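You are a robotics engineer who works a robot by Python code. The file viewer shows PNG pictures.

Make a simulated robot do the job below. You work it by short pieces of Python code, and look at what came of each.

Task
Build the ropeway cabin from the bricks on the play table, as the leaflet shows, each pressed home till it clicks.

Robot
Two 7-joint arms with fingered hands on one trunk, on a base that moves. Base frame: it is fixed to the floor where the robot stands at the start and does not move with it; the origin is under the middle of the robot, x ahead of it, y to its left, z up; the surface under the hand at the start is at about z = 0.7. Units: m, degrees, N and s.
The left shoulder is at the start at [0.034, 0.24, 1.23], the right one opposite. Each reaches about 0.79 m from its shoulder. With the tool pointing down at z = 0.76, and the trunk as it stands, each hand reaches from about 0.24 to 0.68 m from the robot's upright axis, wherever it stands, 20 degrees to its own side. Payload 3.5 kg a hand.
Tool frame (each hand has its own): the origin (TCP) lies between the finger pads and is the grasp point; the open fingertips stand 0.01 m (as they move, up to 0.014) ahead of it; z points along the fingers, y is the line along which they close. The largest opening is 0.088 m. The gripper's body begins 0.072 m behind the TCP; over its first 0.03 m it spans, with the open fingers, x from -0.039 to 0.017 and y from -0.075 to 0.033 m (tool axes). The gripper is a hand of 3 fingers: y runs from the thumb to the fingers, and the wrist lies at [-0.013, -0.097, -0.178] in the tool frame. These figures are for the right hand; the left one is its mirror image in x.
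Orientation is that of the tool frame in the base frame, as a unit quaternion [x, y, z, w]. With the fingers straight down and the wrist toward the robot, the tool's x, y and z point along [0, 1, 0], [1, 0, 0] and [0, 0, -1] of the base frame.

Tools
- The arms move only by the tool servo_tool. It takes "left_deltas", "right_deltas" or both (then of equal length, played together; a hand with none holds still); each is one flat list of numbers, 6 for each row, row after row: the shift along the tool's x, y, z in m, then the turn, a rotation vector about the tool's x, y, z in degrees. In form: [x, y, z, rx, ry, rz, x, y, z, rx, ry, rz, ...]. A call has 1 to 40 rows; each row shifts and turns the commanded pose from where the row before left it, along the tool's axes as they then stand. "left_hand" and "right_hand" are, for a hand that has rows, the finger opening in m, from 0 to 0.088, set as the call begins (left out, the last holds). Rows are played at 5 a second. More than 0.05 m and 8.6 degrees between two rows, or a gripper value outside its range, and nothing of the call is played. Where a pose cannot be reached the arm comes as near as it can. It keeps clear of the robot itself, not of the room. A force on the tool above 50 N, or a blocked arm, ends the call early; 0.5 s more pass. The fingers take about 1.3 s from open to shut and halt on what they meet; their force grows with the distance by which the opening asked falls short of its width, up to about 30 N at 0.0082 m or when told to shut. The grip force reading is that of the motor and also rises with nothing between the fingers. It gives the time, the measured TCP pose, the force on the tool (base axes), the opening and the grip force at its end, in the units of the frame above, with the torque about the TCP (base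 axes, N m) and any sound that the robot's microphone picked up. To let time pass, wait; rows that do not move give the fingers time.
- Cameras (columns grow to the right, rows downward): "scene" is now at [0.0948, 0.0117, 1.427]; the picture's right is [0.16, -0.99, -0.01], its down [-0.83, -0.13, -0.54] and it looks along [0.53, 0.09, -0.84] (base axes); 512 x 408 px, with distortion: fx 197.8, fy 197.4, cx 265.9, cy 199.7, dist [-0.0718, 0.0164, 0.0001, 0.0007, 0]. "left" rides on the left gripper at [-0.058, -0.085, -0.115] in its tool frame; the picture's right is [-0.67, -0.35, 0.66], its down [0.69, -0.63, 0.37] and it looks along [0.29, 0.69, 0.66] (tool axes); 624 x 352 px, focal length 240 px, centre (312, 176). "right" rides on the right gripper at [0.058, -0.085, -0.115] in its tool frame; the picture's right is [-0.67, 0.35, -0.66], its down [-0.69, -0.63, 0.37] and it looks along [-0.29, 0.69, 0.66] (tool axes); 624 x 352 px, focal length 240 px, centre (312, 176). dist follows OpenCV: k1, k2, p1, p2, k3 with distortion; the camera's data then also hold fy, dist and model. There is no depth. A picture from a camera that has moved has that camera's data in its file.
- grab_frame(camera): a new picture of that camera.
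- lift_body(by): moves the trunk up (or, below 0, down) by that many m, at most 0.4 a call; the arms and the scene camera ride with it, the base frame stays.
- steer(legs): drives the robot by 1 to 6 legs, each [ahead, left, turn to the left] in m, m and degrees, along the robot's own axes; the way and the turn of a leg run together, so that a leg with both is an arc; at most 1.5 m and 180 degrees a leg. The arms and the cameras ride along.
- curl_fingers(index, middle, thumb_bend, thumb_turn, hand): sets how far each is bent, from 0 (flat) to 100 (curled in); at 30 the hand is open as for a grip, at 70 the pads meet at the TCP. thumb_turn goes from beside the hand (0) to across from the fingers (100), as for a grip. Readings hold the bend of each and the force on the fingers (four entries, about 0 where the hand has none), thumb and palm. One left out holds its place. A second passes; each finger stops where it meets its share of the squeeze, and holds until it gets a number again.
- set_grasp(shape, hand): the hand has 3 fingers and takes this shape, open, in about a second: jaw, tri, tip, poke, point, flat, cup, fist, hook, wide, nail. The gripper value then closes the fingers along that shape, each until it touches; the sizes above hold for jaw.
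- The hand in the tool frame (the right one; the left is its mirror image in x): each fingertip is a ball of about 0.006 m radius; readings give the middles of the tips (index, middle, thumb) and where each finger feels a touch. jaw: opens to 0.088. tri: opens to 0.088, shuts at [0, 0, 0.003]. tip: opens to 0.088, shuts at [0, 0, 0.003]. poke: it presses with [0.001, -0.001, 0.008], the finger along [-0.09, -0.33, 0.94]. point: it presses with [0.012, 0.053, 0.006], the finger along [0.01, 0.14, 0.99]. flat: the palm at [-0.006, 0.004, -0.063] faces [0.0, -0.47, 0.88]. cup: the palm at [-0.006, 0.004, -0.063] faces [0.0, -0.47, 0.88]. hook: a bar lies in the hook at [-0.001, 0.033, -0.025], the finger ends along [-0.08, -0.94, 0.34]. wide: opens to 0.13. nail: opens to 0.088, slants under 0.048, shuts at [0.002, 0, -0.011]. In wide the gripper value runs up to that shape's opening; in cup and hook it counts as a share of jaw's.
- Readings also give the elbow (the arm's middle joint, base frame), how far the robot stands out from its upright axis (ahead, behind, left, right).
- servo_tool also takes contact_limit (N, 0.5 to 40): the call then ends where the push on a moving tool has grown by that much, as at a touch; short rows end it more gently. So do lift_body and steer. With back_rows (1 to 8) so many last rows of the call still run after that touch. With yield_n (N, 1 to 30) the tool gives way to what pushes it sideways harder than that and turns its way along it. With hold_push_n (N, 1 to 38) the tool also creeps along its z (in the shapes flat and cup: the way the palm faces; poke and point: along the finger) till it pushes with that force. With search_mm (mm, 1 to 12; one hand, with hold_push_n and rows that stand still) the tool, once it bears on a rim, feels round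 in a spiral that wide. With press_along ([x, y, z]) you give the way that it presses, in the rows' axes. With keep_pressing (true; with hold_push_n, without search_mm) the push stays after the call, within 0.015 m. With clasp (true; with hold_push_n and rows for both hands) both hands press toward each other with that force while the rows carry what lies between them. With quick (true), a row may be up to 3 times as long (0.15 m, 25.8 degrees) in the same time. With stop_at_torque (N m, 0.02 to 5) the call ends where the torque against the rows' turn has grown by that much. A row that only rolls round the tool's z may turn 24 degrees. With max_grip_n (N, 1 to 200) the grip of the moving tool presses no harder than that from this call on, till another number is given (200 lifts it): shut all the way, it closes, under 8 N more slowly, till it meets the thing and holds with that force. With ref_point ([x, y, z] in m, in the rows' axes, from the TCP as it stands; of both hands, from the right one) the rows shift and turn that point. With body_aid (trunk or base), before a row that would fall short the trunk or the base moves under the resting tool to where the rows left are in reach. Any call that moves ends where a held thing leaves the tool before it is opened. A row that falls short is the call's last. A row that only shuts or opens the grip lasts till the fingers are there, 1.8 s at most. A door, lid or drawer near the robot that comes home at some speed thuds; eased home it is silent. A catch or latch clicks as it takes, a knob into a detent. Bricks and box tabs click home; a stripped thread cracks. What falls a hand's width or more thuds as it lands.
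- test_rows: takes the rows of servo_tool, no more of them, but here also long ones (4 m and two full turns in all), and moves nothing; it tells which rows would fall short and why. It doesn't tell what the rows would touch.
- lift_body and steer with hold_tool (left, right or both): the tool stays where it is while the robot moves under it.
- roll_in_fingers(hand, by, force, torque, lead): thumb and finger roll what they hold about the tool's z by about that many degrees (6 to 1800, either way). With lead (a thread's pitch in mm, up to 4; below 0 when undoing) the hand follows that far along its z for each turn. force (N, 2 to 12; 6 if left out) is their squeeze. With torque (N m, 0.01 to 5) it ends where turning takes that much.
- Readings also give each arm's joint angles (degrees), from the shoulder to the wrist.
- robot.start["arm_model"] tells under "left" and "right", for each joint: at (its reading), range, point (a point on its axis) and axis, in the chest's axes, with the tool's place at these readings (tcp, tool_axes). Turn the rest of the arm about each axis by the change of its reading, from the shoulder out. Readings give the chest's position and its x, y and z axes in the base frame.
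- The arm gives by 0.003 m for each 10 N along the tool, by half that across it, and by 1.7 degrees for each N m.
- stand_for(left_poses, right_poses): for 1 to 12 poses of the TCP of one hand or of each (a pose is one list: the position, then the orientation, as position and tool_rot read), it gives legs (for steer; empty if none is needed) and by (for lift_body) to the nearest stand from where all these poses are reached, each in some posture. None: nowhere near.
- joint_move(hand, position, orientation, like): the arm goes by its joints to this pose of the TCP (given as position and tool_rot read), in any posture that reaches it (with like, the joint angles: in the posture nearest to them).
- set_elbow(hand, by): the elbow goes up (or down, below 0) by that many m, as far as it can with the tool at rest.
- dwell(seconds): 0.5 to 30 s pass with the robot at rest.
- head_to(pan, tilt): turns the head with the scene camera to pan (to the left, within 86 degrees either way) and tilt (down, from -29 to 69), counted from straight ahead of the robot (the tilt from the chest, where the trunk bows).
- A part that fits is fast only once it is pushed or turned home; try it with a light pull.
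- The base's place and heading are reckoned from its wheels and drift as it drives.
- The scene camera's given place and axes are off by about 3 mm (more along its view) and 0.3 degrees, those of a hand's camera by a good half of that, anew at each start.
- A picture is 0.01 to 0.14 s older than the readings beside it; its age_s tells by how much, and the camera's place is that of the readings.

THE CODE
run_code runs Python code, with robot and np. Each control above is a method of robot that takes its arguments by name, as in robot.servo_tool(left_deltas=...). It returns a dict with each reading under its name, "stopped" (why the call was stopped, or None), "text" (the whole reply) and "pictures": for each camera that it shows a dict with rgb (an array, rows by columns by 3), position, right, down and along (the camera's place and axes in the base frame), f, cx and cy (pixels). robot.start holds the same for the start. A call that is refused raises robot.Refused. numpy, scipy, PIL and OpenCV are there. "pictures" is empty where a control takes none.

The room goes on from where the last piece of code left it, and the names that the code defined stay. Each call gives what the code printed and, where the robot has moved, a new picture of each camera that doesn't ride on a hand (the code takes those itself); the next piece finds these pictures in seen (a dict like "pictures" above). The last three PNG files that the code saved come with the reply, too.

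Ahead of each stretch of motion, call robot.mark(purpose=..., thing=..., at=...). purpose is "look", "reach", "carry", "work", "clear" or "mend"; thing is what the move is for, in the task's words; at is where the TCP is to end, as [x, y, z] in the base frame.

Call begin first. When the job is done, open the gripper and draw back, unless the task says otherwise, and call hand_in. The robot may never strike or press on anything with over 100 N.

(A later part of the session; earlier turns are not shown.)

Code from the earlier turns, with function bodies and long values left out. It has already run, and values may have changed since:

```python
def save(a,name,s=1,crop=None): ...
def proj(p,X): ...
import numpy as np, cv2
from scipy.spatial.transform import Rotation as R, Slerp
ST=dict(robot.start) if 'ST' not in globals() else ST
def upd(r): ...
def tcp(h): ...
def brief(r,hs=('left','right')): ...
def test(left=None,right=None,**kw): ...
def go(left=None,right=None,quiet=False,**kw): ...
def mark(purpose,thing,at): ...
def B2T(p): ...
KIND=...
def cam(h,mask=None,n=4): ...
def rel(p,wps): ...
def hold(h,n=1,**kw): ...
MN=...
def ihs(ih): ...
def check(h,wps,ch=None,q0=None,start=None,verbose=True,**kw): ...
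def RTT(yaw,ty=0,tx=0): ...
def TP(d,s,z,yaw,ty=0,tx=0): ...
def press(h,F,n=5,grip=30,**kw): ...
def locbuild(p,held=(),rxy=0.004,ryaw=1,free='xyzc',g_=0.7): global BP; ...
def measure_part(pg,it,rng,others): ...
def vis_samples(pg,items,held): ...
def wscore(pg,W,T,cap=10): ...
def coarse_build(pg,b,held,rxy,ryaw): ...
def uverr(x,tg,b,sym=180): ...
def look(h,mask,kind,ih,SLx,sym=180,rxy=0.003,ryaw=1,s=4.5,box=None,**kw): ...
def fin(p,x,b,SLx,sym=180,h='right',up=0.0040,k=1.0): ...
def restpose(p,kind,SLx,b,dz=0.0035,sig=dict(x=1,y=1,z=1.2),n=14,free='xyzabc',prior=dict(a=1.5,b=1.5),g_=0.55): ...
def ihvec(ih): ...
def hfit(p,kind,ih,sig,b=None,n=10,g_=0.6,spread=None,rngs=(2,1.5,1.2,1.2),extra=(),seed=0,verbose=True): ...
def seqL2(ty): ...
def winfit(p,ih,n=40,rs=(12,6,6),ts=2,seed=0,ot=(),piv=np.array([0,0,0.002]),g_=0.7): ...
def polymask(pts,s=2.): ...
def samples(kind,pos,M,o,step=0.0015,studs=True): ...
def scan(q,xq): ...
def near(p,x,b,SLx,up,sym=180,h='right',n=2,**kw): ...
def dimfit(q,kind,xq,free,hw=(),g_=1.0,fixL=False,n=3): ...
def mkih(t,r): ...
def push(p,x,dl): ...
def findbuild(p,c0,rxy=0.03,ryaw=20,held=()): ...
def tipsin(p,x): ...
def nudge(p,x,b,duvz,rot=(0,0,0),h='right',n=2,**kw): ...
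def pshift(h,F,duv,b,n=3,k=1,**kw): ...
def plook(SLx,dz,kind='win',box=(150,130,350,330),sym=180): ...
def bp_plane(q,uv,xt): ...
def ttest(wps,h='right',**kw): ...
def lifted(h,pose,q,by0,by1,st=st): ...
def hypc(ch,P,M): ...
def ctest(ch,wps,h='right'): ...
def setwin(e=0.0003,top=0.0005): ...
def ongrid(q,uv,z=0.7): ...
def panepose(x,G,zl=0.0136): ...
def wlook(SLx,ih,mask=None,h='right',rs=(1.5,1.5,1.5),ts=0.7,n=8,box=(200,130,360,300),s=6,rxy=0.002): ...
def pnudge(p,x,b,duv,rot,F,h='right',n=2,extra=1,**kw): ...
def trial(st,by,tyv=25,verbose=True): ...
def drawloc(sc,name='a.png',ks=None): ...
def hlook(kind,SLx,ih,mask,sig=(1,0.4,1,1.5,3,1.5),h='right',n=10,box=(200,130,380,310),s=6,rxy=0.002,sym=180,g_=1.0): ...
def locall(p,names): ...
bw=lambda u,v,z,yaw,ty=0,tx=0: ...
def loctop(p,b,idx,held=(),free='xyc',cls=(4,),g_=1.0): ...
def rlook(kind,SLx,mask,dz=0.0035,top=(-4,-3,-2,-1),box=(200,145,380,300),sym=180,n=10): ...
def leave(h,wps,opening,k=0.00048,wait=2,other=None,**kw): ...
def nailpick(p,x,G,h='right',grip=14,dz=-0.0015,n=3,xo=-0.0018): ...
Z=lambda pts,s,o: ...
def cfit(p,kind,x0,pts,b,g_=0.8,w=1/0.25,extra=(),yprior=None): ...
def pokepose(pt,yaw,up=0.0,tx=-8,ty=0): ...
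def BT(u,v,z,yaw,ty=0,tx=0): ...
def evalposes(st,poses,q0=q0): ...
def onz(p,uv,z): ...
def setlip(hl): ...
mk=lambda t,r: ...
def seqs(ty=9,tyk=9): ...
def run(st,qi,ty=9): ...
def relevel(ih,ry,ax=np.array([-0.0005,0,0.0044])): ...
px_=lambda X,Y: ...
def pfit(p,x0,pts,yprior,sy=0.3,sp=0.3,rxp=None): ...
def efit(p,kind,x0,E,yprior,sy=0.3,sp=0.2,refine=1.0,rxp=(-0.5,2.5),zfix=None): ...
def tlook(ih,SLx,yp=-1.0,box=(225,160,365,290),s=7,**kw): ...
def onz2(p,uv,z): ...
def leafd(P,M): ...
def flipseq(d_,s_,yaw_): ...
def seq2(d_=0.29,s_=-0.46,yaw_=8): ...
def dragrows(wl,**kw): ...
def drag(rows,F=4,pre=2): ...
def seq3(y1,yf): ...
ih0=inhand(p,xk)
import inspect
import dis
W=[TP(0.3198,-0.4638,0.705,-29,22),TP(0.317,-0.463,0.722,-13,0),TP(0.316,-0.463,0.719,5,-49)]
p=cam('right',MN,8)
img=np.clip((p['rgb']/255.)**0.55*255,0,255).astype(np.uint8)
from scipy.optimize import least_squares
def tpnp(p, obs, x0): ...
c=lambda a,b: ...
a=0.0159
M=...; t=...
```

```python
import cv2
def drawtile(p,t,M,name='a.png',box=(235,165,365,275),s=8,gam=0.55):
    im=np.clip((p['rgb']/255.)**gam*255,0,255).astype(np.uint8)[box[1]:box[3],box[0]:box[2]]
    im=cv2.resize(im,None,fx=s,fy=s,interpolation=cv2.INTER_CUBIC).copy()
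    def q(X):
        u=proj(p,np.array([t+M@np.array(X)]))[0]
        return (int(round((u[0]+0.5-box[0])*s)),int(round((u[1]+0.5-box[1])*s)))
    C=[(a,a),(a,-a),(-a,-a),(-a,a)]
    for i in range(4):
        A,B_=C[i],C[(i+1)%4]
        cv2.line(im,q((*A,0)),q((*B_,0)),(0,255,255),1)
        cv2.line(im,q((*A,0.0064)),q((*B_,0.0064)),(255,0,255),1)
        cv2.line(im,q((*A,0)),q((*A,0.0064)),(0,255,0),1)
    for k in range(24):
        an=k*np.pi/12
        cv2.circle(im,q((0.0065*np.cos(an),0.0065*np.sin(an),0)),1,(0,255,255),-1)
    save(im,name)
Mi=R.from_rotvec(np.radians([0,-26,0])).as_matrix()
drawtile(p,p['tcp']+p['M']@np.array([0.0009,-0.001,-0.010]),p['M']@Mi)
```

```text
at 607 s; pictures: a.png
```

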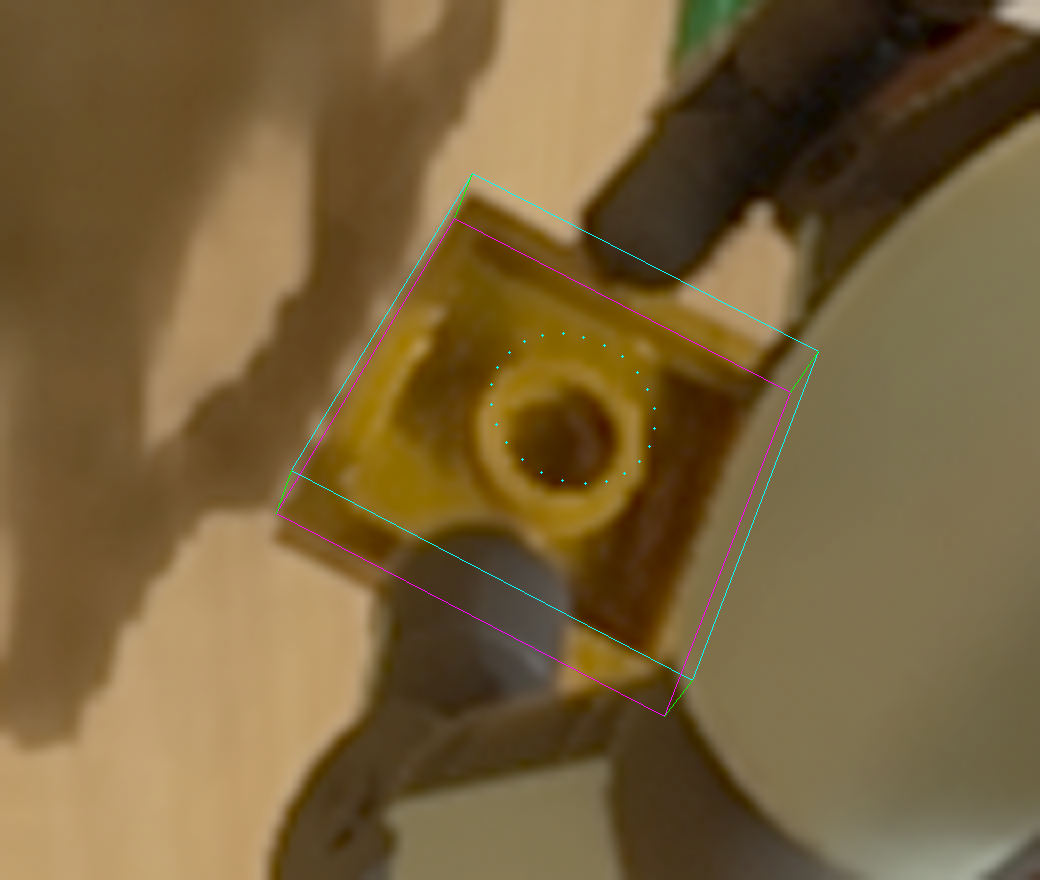

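```python
t,M=tpnp(p,[((a,a,0),c(470,190)),((a,-a,0.0064),c(275,540)),((-a+0.0024,-a+0.0024,0),c(652,660)),((0,0,0),c(562,445))],np.array([0,-1.5,-8,0,-26,0.]))
print('x axis',M[:,0],'tilt',np.degrees(np.arctan2(-M[2,0],-M[2,2])))
for sx in (1,-1):
  for sy in (1,-1):
    for z in (0,0.0064):
        print(sx,sy,z,(t+M@[sx*a,sy*a,z]).round(4))
drawtile(p,t,M)
```

```text
[ -1.6  -0.4  -5.8  -4.9 -25.1  -1.1] [-0.3  1.4 -0.6 -0.2  0.5  2.1  0.3 -3.2 -0.5  1.1  0.7 -1.2  0.  -0.3]
x axis [-0.09233598  0.25640794 -0.96214814] tilt 74.24427736634345
1 1 0 [ 0.7238 -0.2684  0.7094]
1 1 0.0064 [ 0.7264 -0.274   0.7077]
1 -1 0 [ 0.6949 -0.2817  0.7087]
1 -1 0.0064 [ 0.6975 -0.2873  0.7069]
-1 1 0 [ 0.7267 -0.2766  0.74  ]
-1 1 0.0064 [ 0.7293 -0.2822  0.7383]
-1 -1 0 [ 0.6978 -0.2899  0.7393]
-1 -1 0.0064 [ 0.7004 -0.2954  0.7375]
at 607 s; pictures: a.png
```

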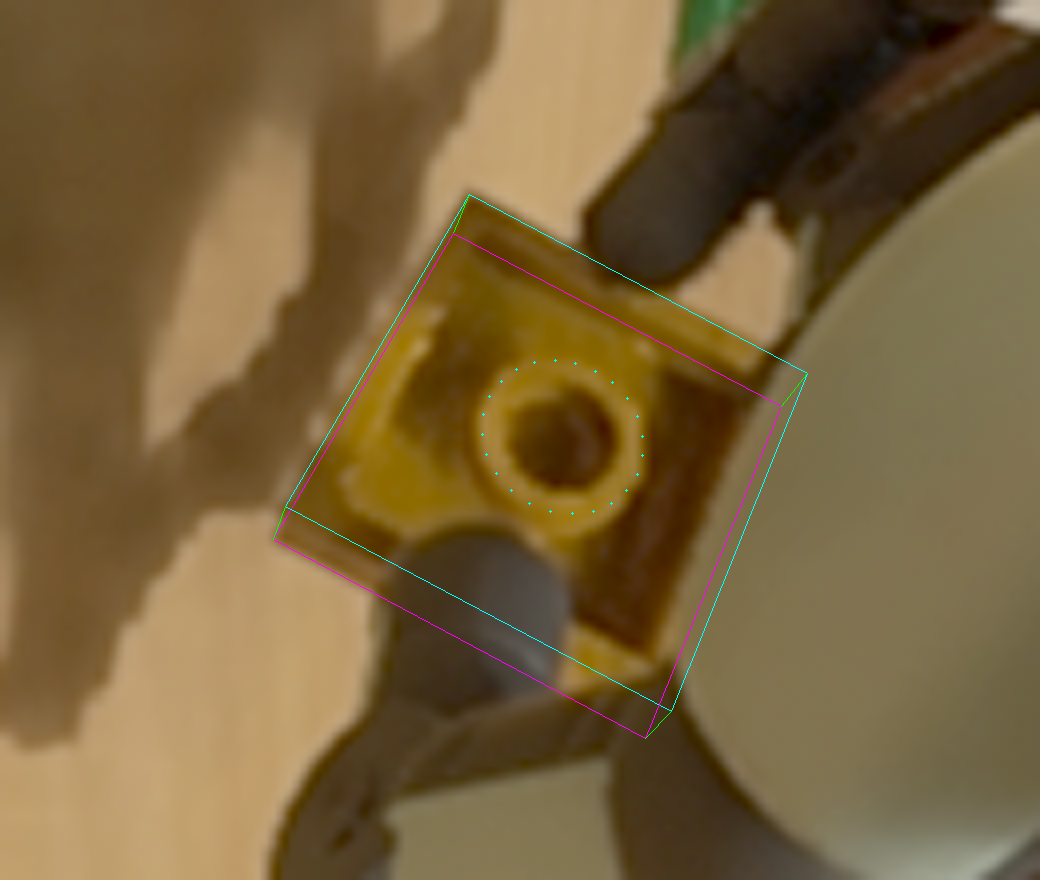

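```python
P0,M0=tcp('right')
e=-M0[:,2].copy(); e[2]=0; e/=np.linalg.norm(e); print(e)
mark('mend','yellow tile (turn it over on its edge)',P0+e*0.013-[0,0,0.007])
press('right',3,3,grip=10)
print({k:v for k,v in ST.items() if k in('right_finger forces','right_fingertips','right_touch','right_opening')})
p1=cam('right',MN,4)
P1,M1=tcp('right')
ok=ST['right_finger forces'][0]>1.5 and P1[2]>0.708
print(P1,ok)
if ok:
    dl=M1.T@(e*0.013/5)
    rows=(list(dl)+[0,0,0])*5+[0.]*6
    r=robot.servo_tool(right_deltas=[float(v) for v in rows],hold_push_n=3,press_along=[float(v) for v in M1.T@[0,0,-1.]])
    upd(r);brief(r,('right',))
    print({k:v for k,v in ST.items() if k in('right_finger forces','right_fingertips','right_touch','right_opening')})
p=cam('right',MN,6)
f_=lambda p:np.clip((p['rgb']/255.)**0.55*255,0,255).astype(np.uint8)
save(f_(p1),'b.png',6,(225,155,375,285))
save(f_(p),'a.png',6,(225,155,375,285))
```

```text
[-0.33827112  0.9410487   0.        ]
t 608.0 stopped None {'left_mean force': [0.13, 0.08, -0.04], 'right_mean force': [0.13, 0.15, -0.09], 'right_touch': [[0.001, 0.014, -0.0095], None, [-0.001, -0.0178, -0.005]], "right joints allow a turn about the tool's z of": [100.0, -150.0], 'stops so far': 3}
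  right [ 0.7126 -0.2816  0.7161] yaw 19.7 z [ 0.255 -0.71  -0.657] F [0.9, -0.2, 0.7] M [-0.01, -0.06, 0.01] op 0.0246 g 4.7 ff [4.0, 0.1, 0.0, 0.0, 4.2, 0.0]
HEARD None
{'right_opening': 0.0246, 'right_finger forces': [4.0, 0.1, 0.0, 0.0, 4.2, 0.0], 'right_fingertips': [[-0.0001, 0.017, -0.0094], [-0.0077, -0.0032, -0.0477], [0.001, -0.0207, -0.0111]], 'right_touch': [[0.001, 0.014, -0.0095], None, [-0.001, -0.0178, -0.005]]}
[ 0.7126 -0.2816  0.7161] True
t 609.5 stopped None {'right_touch': [[0.0011, 0.0141, -0.0087], None, [-0.0008, -0.0182, -0.0045]], "right joints allow a turn about the tool's z of": [100.0, -150.0], 'stops so far': 3}
  right [ 0.7081 -0.2698  0.7111] yaw 19.7 z [ 0.255 -0.71  -0.657] F [0.8, -0.5, 1.9] M [-0.03, 0.01, 0.01] op 0.0246 g 4.3 ff [4.6, 0.0, 0.0, 0.0, 4.5, 0.0]
{'right_opening': 0.0246, 'right_finger forces': [4.6, 0.0, 0.0, 0.0, 4.5, 0.0], 'right_fingertips': [[-0.0001, 0.017, -0.0094], [-0.0077, -0.0032, -0.0477], [0.001, -0.0207, -0.0111]], 'right_touch': [[0.0011, 0.0141, -0.0087], None, [-0.0008, -0.0182, -0.0045]]}
at 609 s; pictures: scene, b.png, a.png
```

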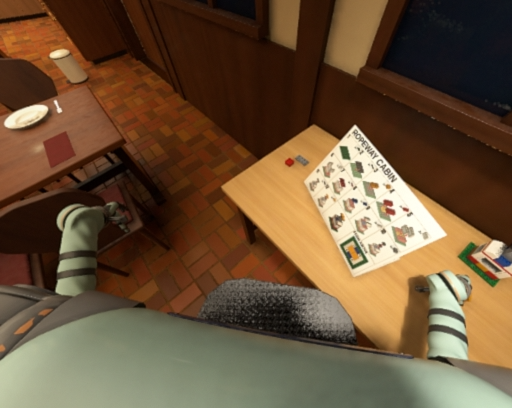

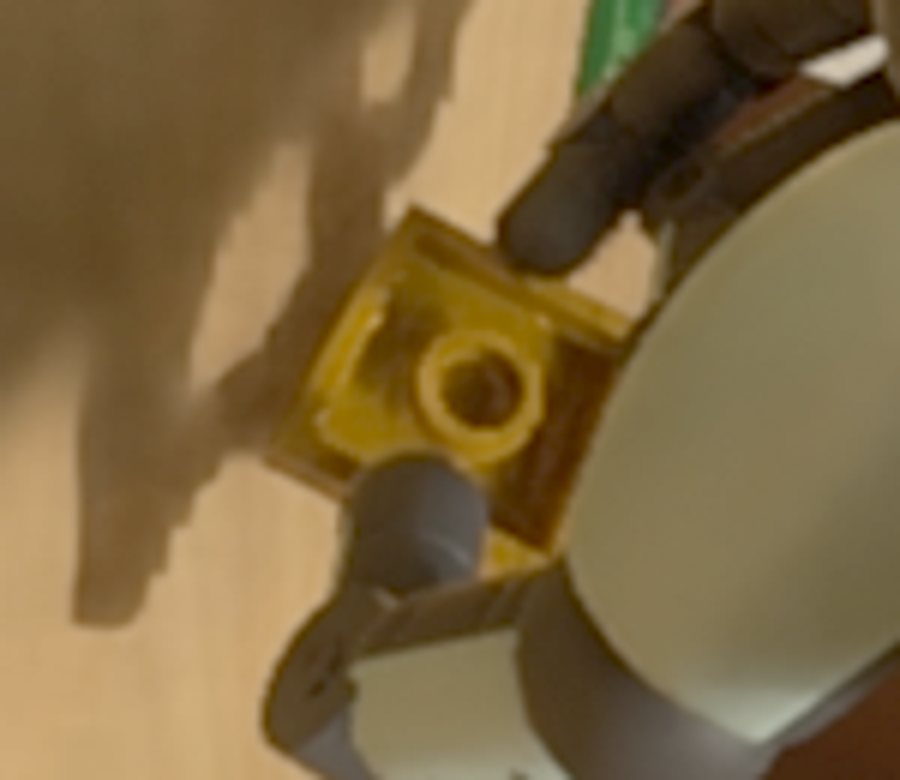

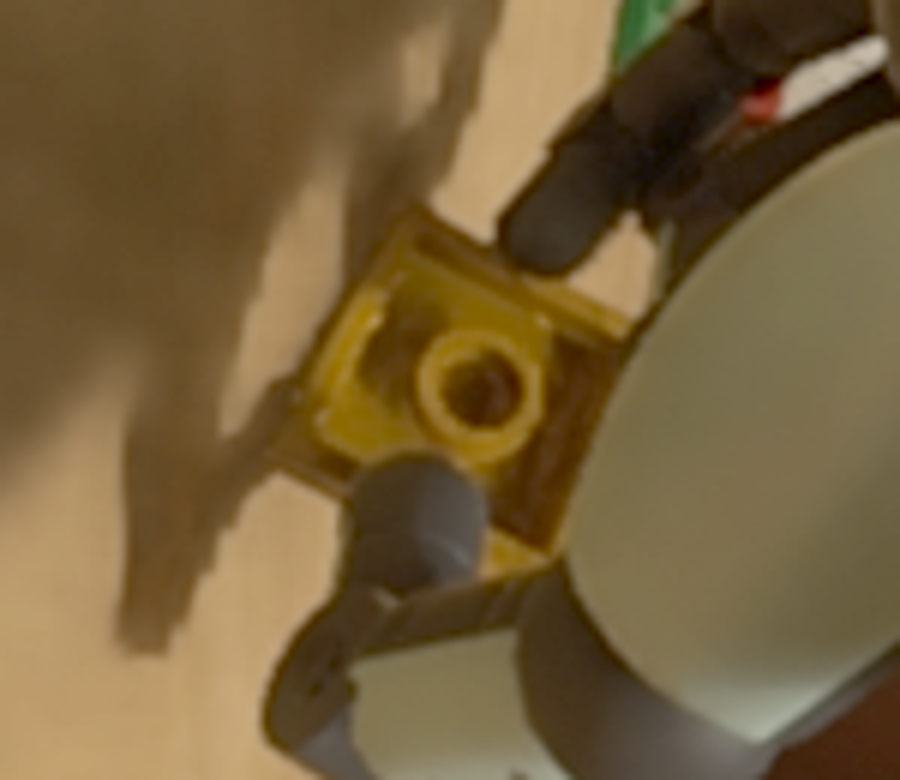

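```python
P1,M1=tcp('right')
mark('mend','yellow tile (turn it over on its edge)',P1+e*0.013)
dl=M1.T@(e*0.013/5)
rows=[0.]*6+(list(dl)+[0,0,0])*5+[0.]*6
r=robot.servo_tool(right_deltas=[float(v) for v in rows],hold_push_n=3.5,press_along=[float(v) for v in M1.T@[0,0,-1.]])
upd(r);brief(r,('right',))
print({k:v for k,v in ST.items() if k in('right_finger forces','right_fingertips','right_touch','right_opening')})
p=cam('right',MN,6)
save(f_(p),'a.png',6,(225,155,375,285))
```

```text
t 611.2 stopped None {'right_touch': [[0.0002, 0.0141, -0.0078], None, [-0.002, -0.0183, -0.0052]], "right joints allow a turn about the tool's z of": [90.0, -150.0], 'stops so far': 3}
  right [ 0.7039 -0.2586  0.7087] yaw 19.7 z [ 0.255 -0.71  -0.657] F [-0.6, -0.7, 3.1] M [0.02, 0.0, -0.02] op 0.0255 g 5.0 ff [5.8, 0.0, 0.0, 0.1, 5.2, 0.1]
{'right_opening': 0.0255, 'right_finger forces': [5.8, 0.0, 0.0, 0.1, 5.2, 0.1], 'right_fingertips': [[0.0018, 0.0169, -0.0107], [-0.0077, -0.0032, -0.0477], [0.001, -0.0207, -0.0111]], 'right_touch': [[0.0002, 0.0141, -0.0078], None, [-0.002, -0.0183, -0.0052]]}
at 611 s; pictures: scene, a.png
```

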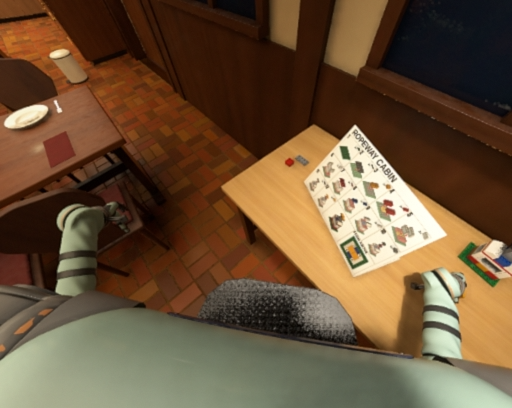

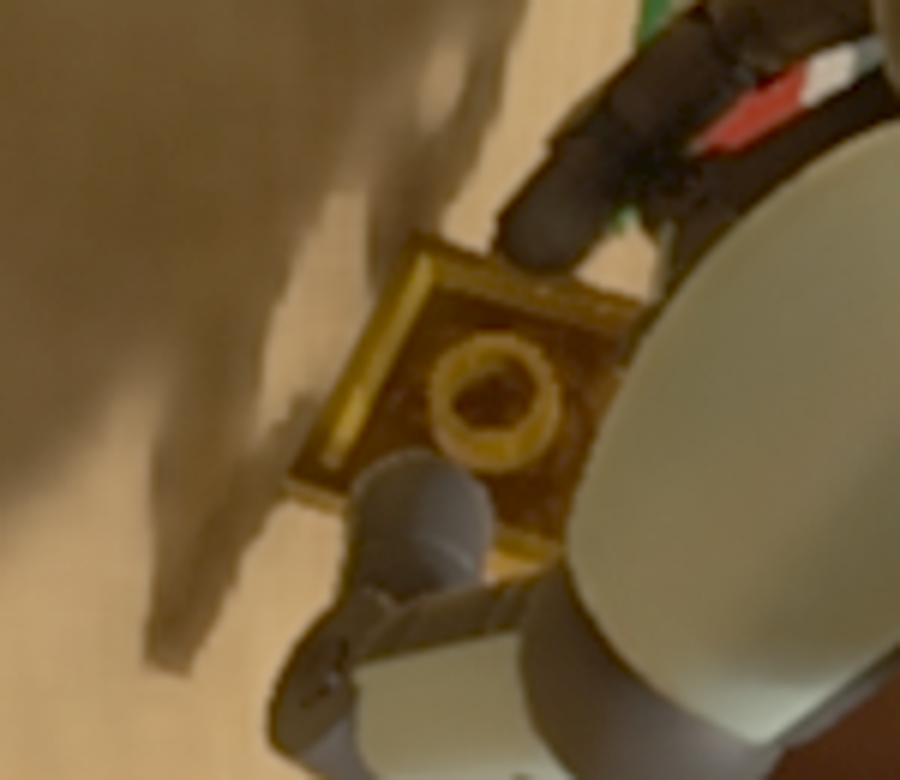

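```python
c6=lambda a_,b_:((a_/6+225-0.5),(b_/6+155-0.5))
t,M=tpnp(p,[((a,a,0),c6(415,232)),((a,-a,0),c6(287,476)),((0,0,0),c6(494,402)),((a,-a,0.0064),c6(285,492))],np.array([-1.6,-0.8,-6,-3,-50,0.]))
print('x axis',M[:,0],'tilt',np.degrees(np.arctan2(-M[2,0],-M[2,2])))
for sx in (1,-1):
  for sy in (1,-1):
    for z in (0,0.0064):
        print(sx,sy,z,(t+M@[sx*a,sy*a,z]).round(4))
drawtile(p,t,M)
check('right',[tcp('right')])
```

```text
[ -4.1  -0.4  -4.9  -6.5 -31.7  -2.9] [ 0.2 -0.8  0.1 -1.7 -0.4  0.4  0.1  2.  -0.8  0.4  0.4 -0.9  0.9 -0.7]
x axis [-0.06590944  0.14385764 -0.9874011 ] tilt 80.90242130480524
1 1 0 [ 0.7153 -0.248   0.6998]
1 1 0.0064 [ 0.7181 -0.2537  0.6988]
1 -1 0 [ 0.6869 -0.2624  0.6996]
1 -1 0.0064 [ 0.6898 -0.268   0.6986]
-1 1 0 [ 0.7174 -0.2526  0.7312]
-1 1 0.0064 [ 0.7202 -0.2583  0.7301]
-1 -1 0 [ 0.689 -0.267  0.731]
-1 -1 0.0064 [ 0.6919 -0.2726  0.73  ]
check right ikerr 0.0000 {'leaf': (0.076, 'fore'), 'table': (0.007, 'cam'), 'sill': (0.323, 'wr'), 'wall': (0.27, 'palm')} q [ -8.  15.  18.  86. -22. -68.  38.] elbow [-0.057 -0.393  0.914]
at 611 s; pictures: a.png
```

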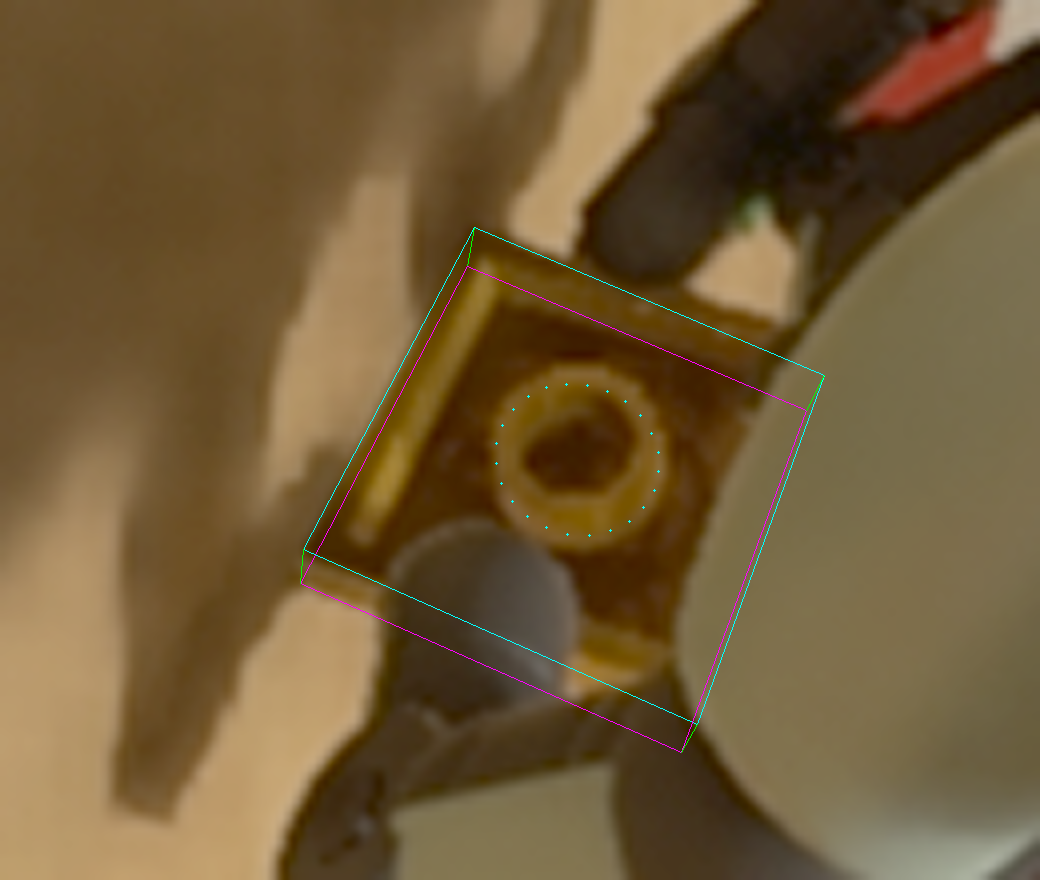

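```python
def tpnp2(p,obs,lines,x0,sg=(3,1,3,4,30,4)):
    pts=np.array([o[0] for o in obs]);uv=np.array([o[1] for o in obs])
    def pose(v):
        Mi=R.from_rotvec(np.radians(v[3:])).as_matrix()
        return p['tcp']+p['M']@(v[:3]/1000), p['M']@Mi
    def res(v):
        t,M=pose(v)
        out=list((proj(p,t+pts@M.T)-uv).ravel()/0.4)
        for A,B_,u in lines:
            q=proj(p,t+np.array([A,B_])@M.T); d=q[1]-q[0]; d/=np.linalg.norm(d)
            w=np.array(u)-q[0]; out.append((w[0]*d[1]-w[1]*d[0])/0.3)
        return np.r_[out,(v-x0)/np.array(sg)]
    s=least_squares(res,x0)
    t,M=pose(s.x)
    print(s.x.round(1),res(s.x).round(1))
    print('tilt',np.degrees(np.arctan2(-M[2,0],-M[2,2])),'low',min((t+M@[sx*a,sy*a,z])[2] for sx in(1,-1) for sy in (1,-1) for z in (0,0.0064)))
    return t,M
far=((a,a,0),(-a,a,0))
t,M=tpnp2(p,[((a,a,0),c6(415,232)),((a,-a,0),c6(287,476)),((0,0,0),c6(494,402))],[(*far,c(700,290)),(*far,c(775,320))],np.array([-1.6,-0.8,-6,-3,-45,0.]))
drawtile(p,t,M)
```

```text
[ -2.4  -1.4  -7.5  -9.8 -43.   -2.6] [ 0.7 -0.8 -0.1  1.4  0.2 -3.3  2.4 -0.3 -0.3 -0.6 -0.5 -1.7  0.1 -0.7]
tilt 92.40665129907927 low 0.6996184220704784
at 611 s; pictures: a.png
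```

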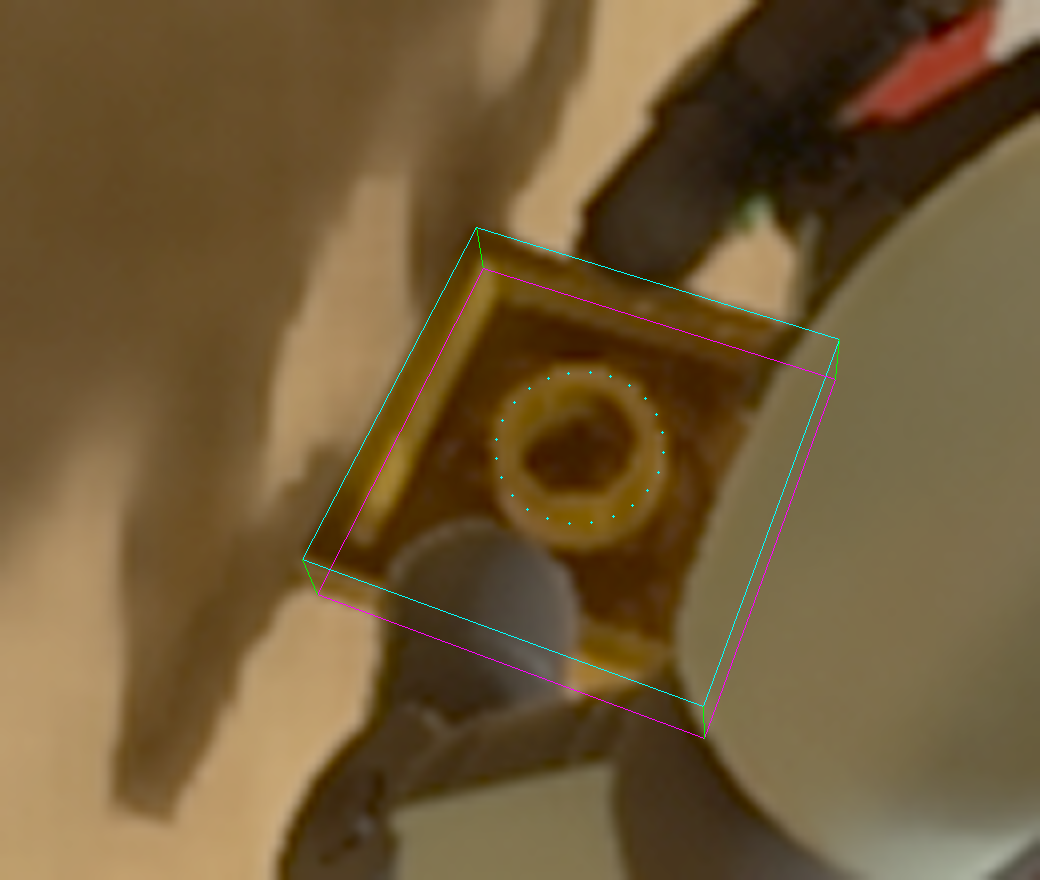

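```python
P,Mh=tcp('right')
def at(de,z,yaw,ty):
    q=P+e*de; d,s,_=B2T(q); return TP(d,s,z,yaw,ty)
yT=19.7-15.36
WA=[at(-0.006,0.7135,yT,-42),at(-0.0145,0.7165,yT,-15)]
WB=[at(0.006,0.7165,yT,-8)]
for yf in (yT,):
    WC=[at(0.020,0.728,yf,25)]
    check('right',WA+WB+WC+[at(0.020,0.696,yf,25)])
    print(test(right=WA+WB+WC+[at(0.020,0.696,yf,25)])['text'])
print(B2T(P))
```

```text
check right ikerr 0.0002 {'leaf': (0.079, 'fore'), 'table': (0.013, 'cam'), 'sill': (0.293, 'wr'), 'wall': (0.267, 'palm')} q [-17.  32.  28.  72.  90. -47.  -8.] elbow [-0.04  -0.483  0.963]
13 rows: every row is in reach
right fingertips at the last pose, as now bent (base frame): [[0.714, -0.237, 0.705], [0.704, -0.267, 0.735], [0.679, -0.251, 0.705]]
every row is in reach
right fingertips at the last pose, as now bent (base frame): [[0.714, -0.237, 0.705], [0.704, -0.267, 0.735], [0.679, -0.251, 0.705]]
[ 0.31525835 -0.43581409  0.7087    ]
at 611 s; pictures: scene
```

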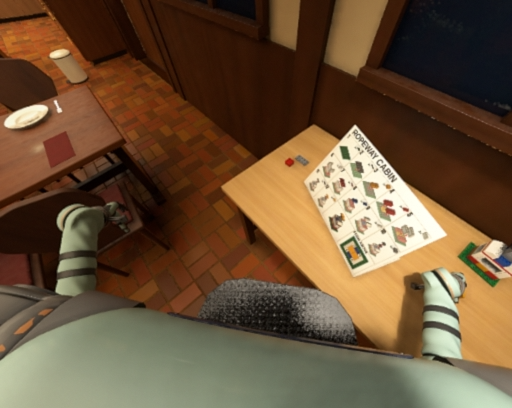

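```python
mark('mend','yellow tile (get behind it to tip it over)',WA[-1][0])
leave('right',WA,0.05,wait=3)
print({k:v for k,v in ST.items() if k in('right_finger forces','right_fingertips','right_touch','right_opening','heard')})
p=cam('right',MN,6)
save(f_(p),'a.png',4,(190,120,410,310))
```

```text
t 613.5 stopped None {"right joints allow a turn about the tool's z of": [150.0, -260.0], 'stops so far': 3}
  right [ 0.7091 -0.2721  0.7169] yaw 19.8 z [ 0.083 -0.252 -0.964] F [-0.5, 0.5, -1.0] M [0.02, -0.01, 0.03] op 0.05 g 0.1 ff [0.1, 0.0, 0.0, 0.1, 0.1, 0.0]
   err mm [0.3 0.1 0.4] n 10 [-16.5, 23.9, 27.6, 92.6, 26.2, -58.7, 24.4]
{'right_opening': 0.05, 'right_finger forces': [0.1, 0.0, 0.0, 0.1, 0.1, 0.0], 'right_fingertips': [[-0.0004, 0.0315, -0.0081], [-0.0084, -0.0027, -0.0398], [-0.0006, -0.0314, -0.0099]], 'right_touch': [[0.0002, 0.0141, -0.0078], None, [-0.002, -0.0183, -0.0052]], 'heard': 'click'}
at 614 s; pictures: scene, a.png
```

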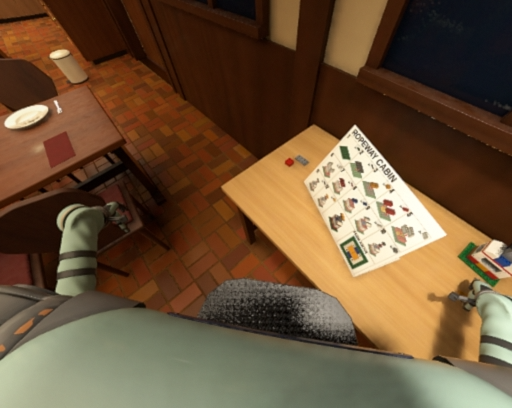

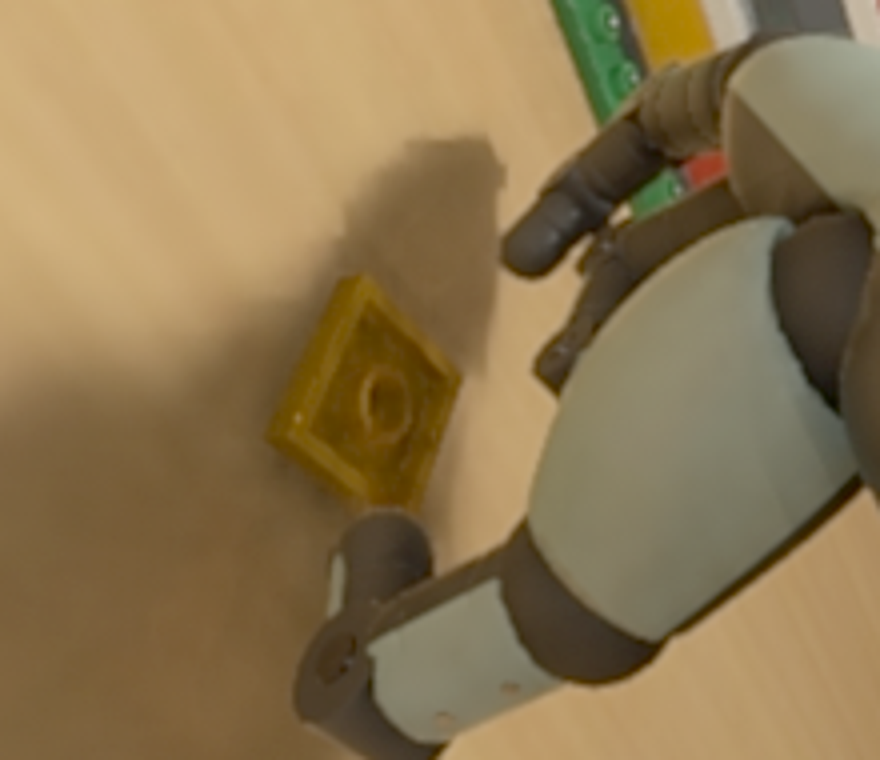

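```python
p=cam('right',MN,6)
# expected standing pose
Ms=np.array([[0,0,-1.],np.cross([0,0,1.],-e)*1,-e]).T
Ms[:,1]=np.cross(Ms[:,2],Ms[:,0])
ts=np.array([t[0],t[1],0.7159])
drawtile(p,ts,Ms,box=(225,155,365,275),s=7)
```

```text
at 614 s; pictures: a.png
```

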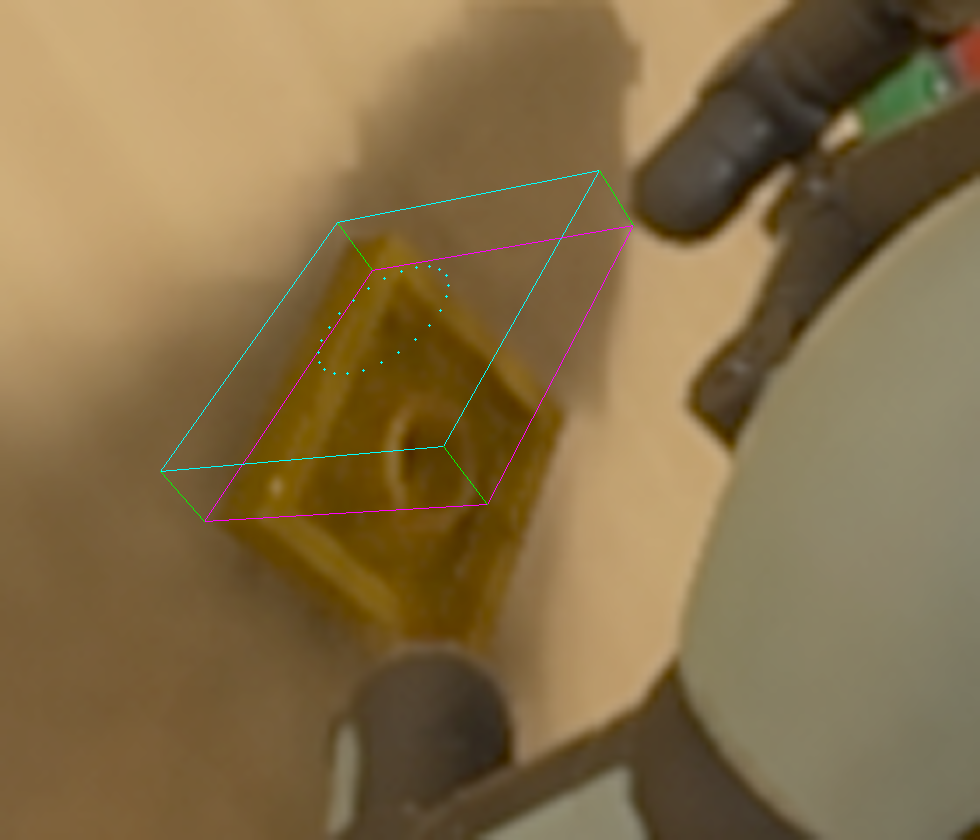

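```python
def flatfit(p,obs,x0):
    # upside-down tile: frame x toward e, z down (toward the smooth side), origin rim centre
    pts=np.array([o[0] for o in obs]);uv=np.array([o[1] for o in obs])
    def pose(v):
        an=np.radians(v[2]); X=np.array([-np.sin(an),np.cos(an),0]);Z=np.array([0,0,-1.]);Y=np.cross(Z,X)
        return np.array([v[0],v[1],0.7064]),np.array([X,Y,Z]).T
    def res(v):
        t,M=pose(v); return (proj(p,t+pts@M.T)-uv).ravel()
    s=least_squares(res,x0,x_scale=[0.001,0.001,1]); print(s.x.round(4),res(s.x).round(1))
    return pose(s.x)
c7=lambda a_,b_:((a_/7+225-0.5),(b_/7+155-0.5))
t,M=flatfit(p,[((a,a,0),c7(388,233)),((-a,a,0),c7(562,405)),((a,-a,0),c7(262,515)),((a,-a,0.0064),c7(222,530))],np.array([0.71,-0.28,20.]))
drawtile(p,t,M,box=(225,155,365,275),s=7)
print(B2T(t))
```

```text
[ 0.7097 -0.2728 30.7149] [ 0.4 -1.   1.5  0.   0.2  1.3 -1.3 -0.5]
[ 0.31710244 -0.45108148  0.7064    ]
at 614 s; pictures: a.png
```

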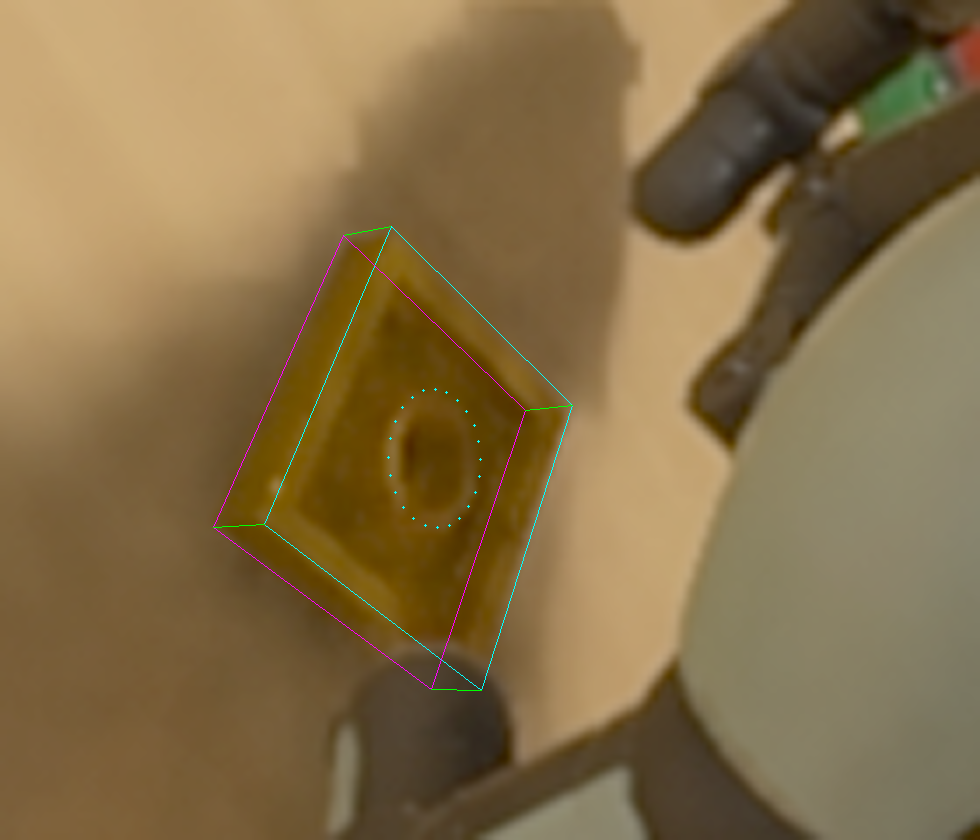

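```python
dis.dis(nailpick) if False else None
tT=B2T(t)
for yf in (15.3,-74.7):
    G=RTT(yf,27); X=RTT(yf,0)[:,0]
    c0=np.array([t[0],t[1],0.70])-0.009*X
    tg=c0-G@np.array([-0.0017,-0.001,-0.0042])
    d_,s_,_=B2T(tg)
    W=[(tg+[0,0,0.016],G),(tg,G),TP(d_,s_,0.712,yf,22),TP(0.316,-0.47,0.735,(yf+5)/2,-5),TP(0.316,-0.47,0.727,5,-52),TP(0.316,-0.455,0.717,5,-52)]
    print(yf)
    for k in (2,6): check('right',W[:k])
    print(test(right=W)['text'][:300])
print(robot.start['arm_model']['right']['joints'] if 'joints' in robot.start['arm_model']['right'] else robot.start['arm_model']['right'])
```

```text
15.3
check right ikerr 0.0002 {'leaf': (0.15, 'cam'), 'table': (0.044, 'wr'), 'sill': (0.288, 'wr'), 'wall': (0.257, 'palm')} q [-11.  39.  30.  52. 113. -62. -30.] elbow [ 0.008 -0.489  0.981]
check right ikerr 0.0003 {'leaf': (0.088, 'fore'), 'table': (0.009, 'cam'), 'sill': (0.284, 'wr'), 'wall': (0.257, 'palm')} q [-10.  20.  14.  87. -20. -70.  42.] elbow [-0.052 -0.418  0.924]
19 rows: every row is in reach
right fingertips at the last pose, as now bent (base frame): [[0.736, -0.26, 0.722], [0.697, -0.253, 0.748], [0.678, -0.281, 0.723]]
every row is in reach
right fingertips at the last pose, as now bent (base frame): [[0.736, -0.26, 0.722], [0.697, -0.253, 0.748], [0.678, -0.281, 0.723]]
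-74.7
check right ikerr 0.0001 {'leaf': (0.12, 'fore'), 'table': (0.044, 'wr'), 'sill': (0.289, 'cam'), 'wall': (0.266, 'palm')} q [  7.  -6.  64.  91. -12. -52.  84.] elbow [-0.064 -0.277  0.9  ]
check right ikerr 0.0003 {'leaf': (0.088, 'fore'), 'table': (0.009, 'cam'), 'sill': (0.278, 'cam'), 'wall': (0.263, 'palm')} q [ -9.  14.  21.  87. -25. -65.  35.] elbow [-0.062 -0.393  0.913]
30 rows: every row is in reach
right fingertips at the last pose, as now bent (base frame): [[0.736, -0.26, 0.722], [0.697, -0.254, 0.748], [0.677, -0.281, 0.723]]
every row is in reach
right fingertips at the last pose, as now bent (base frame): [[0.736, -0.26, 0.722], [0.697, -0.254, 0.748], [0.677, -0.281, 0.723]]
{'at': [25.04, -4.26, -8.35, 123.06, 41.78, -137.55, 62.4], 'range': [[-66.0, 170.0], [-23.0, 147.0], [-147.0, 147.0], [2.0, 144.0], [-164.0, 164.0], [-164.0, 164.0], [-172.0, 172.0]], 'point': [[0.0377, -0.1732, 0.0011], [0.0461, -0.24, 0.0029], [0.0819, -0.2309, -0.0796], [0.1904, -0.2021, -0.2603], [0.261, -0.18, -0.1991], [0.3613, -0.1471, -0.0359], [0.397, -0.1472, -0.0777]], 'axis': [[-0.0005, -0.9554, 0.2954], [-0.9053, -0.125, -0.4059], [0.3955, 0.1002, -0.913], [0.2846, -0.9585, 0.0181], [0.516, 0.1691, 0.8397], [0.908, -0.4018, 0.1186], [0.6498, -0.0006, -0.7601]], 'slides': [False, False, False, False, False, False, False], 'tcp': [0.4689, -0.1346, -0.2074], 'tool_axes': [[0.0007, 1.0, -0.0003], [0.9981, -0.0006, 0.0615], [0.0615, -0.0003, -0.9981]]}
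at 614 s; pictures: scene
```

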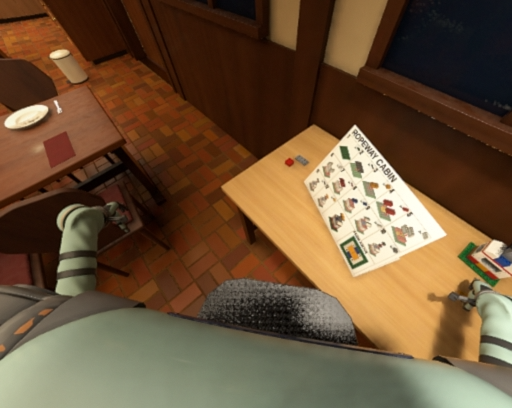

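```python
yf=15.3
G=RTT(yf,27); X=RTT(yf,0)[:,0]
c0=np.array([t[0],t[1],0.70])-0.009*X
tg=c0-G@np.array([-0.0017,-0.001,-0.0042])
mark('mend','yellow tile (pinch it near one edge to turn it over)',tg)
go(right=rel(p,[(tg+[0,0,0.014],G)]),right_hand=0.044)
p=cam('right',MN,6)
drawtile(p,t,M,box=(225,155,365,275),s=7)
```

```text
t 615.6 stopped None {"right joints allow a turn about the tool's z of": [150.0, -20.0], 'stops so far': 3}
  right [ 0.7123 -0.277   0.7119] yaw 30.8 z [-0.224  0.397 -0.89 ] F [-0.8, -0.2, 0.0] M [-0.01, -0.01, 0.01] op 0.0436 g 0.0 ff [0.1, 0.1, 0.0, 0.0, 0.0, 0.0]
   err mm [-1.4 -0.3  0.6] deg [ 0.39 -0.54  0.11] q [-13.6, 39.1, 30.9, 56.9, 112.5, -62.3, -26.5] n 9
at 616 s; pictures: scene, a.png
```

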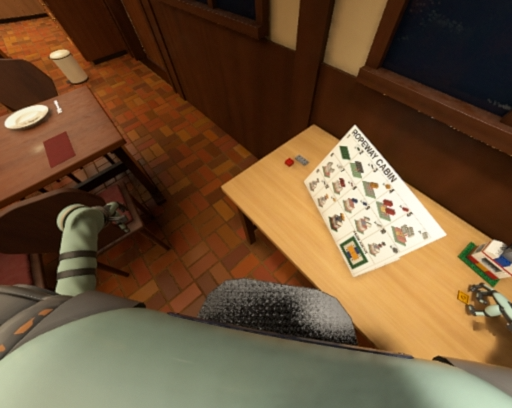

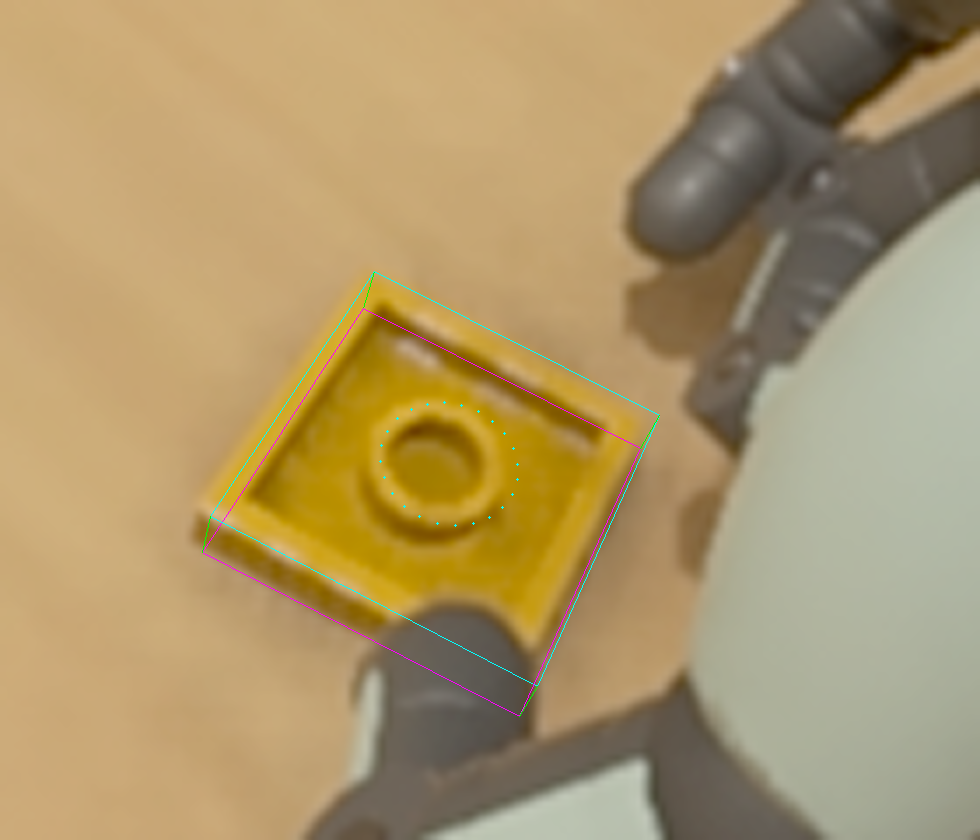

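```python
t,M=flatfit(p,[((a,a,0),c7(365,270)),((-a,a,0),c7(645,415)),((a,-a,0),c7(198,508)),((0,0,0),c7(434,462))],np.array([0.71,-0.28,30.]))
yf=np.degrees(np.arctan2(-M[0,0],M[1,0]))-15.36
G=RTT(yf,27); X=RTT(yf,0)[:,0]
c0=np.array([t[0],t[1],0.70])-0.0085*X
tg=c0-G@np.array([-0.0017,-0.001,-0.0042])
print(yf,tg)
go(right=rel(p,[(tg+[0,0,0.0012],G)]),vmax=0.007,amax=0.004)
pa=[float(v) for v in tcp('right')[1].T@[0,0,-1.]]
hold('right',3,hold_push_n=3,press_along=pa)
hold('right',5,hold_push_n=3,press_along=pa,max_grip_n=9,right_hand=0.0)
print({k:v for k,v in ST.items() if k in('right_finger forces','right_fingertips','right_touch','right_opening')})
p=cam('right',MN,6)
drawtile(p,t,M,box=(225,155,365,275),s=7)
```

```text
[ 0.7087 -0.272  29.8452] [-0.  -0.3  0.4  0.1 -0.5  0.4  0.3 -0.3]
14.48516013331798 [ 0.71211782 -0.27593052  0.69702956]
t 616.6 stopped None {"right joints allow a turn about the tool's z of": [140.0, -20.0], 'stops so far': 3}
  right [ 0.7126 -0.2772  0.6991] yaw 29.9 z [-0.234  0.39  -0.89 ] F [-0.8, -0.4, 0.7] M [-0.01, 0.0, -0.02] op 0.0436 g 0.2 ff [0.0, 0.0, 0.0, 0.0, 0.0, 0.0]
   err mm [ 1.4 -0.7 -0.2] deg [-0.22  0.53  0.18] q [-12.2, 38.7, 30.3, 54.2, 111.4, -61.5, -27.1] n 4
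t 617.6 stopped None {'left_mean force': [0.07, -0.1, 0.26], 'right_mean force': [0.44, 0.05, 1.52], 'right_touch': [[-0.0038, 0.0255, -0.0048], None, [-0.0016, -0.0248, -0.0036]], "right joints allow a turn about the tool's z of": [140.0, -20.0], 'stops so far': 3}
  right [ 0.7123 -0.2779  0.6976] yaw 29.9 z [-0.231  0.39  -0.891] F [0.8, -0.1, 3.9] M [0.04, -0.04, 0.0] op 0.0441 g 0.1 ff [3.0, 0.1, 0.0, 0.0, 0.5, 0.1]
t 619.1 stopped None {'left_mean force': [-0.13, -0.08, 0.06], 'right_mean force': [-0.05, -0.11, 2.2], 'right_touch': [[0.0014, 0.0146, -0.0098], None, [-0.0005, -0.0164, -0.0092]], "right joints allow a turn about the tool's z of": [140.0, -20.0], 'stops so far': 3}
  right [ 0.7108 -0.2769  0.6959] yaw 29.9 z [-0.235  0.388 -0.891] F [0.8, -1.2, 2.8] M [0.03, 0.0, 0.0] op 0.0271 g 4.3 ff [6.7, 0.0, 0.0, 0.0, 7.4, 0.0]
{'right_opening': 0.0271, 'right_finger forces': [6.7, 0.0, 0.0, 0.0, 7.4, 0.0], 'right_fingertips': [[0.0022, 0.0186, -0.01], [-0.007, -0.0026, -0.0429], [0.0011, -0.0209, -0.0116]], 'right_touch': [[0.0014, 0.0146, -0.0098], None, [-0.0005, -0.0164, -0.0092]]}
at 619 s; pictures: scene, a.png
```

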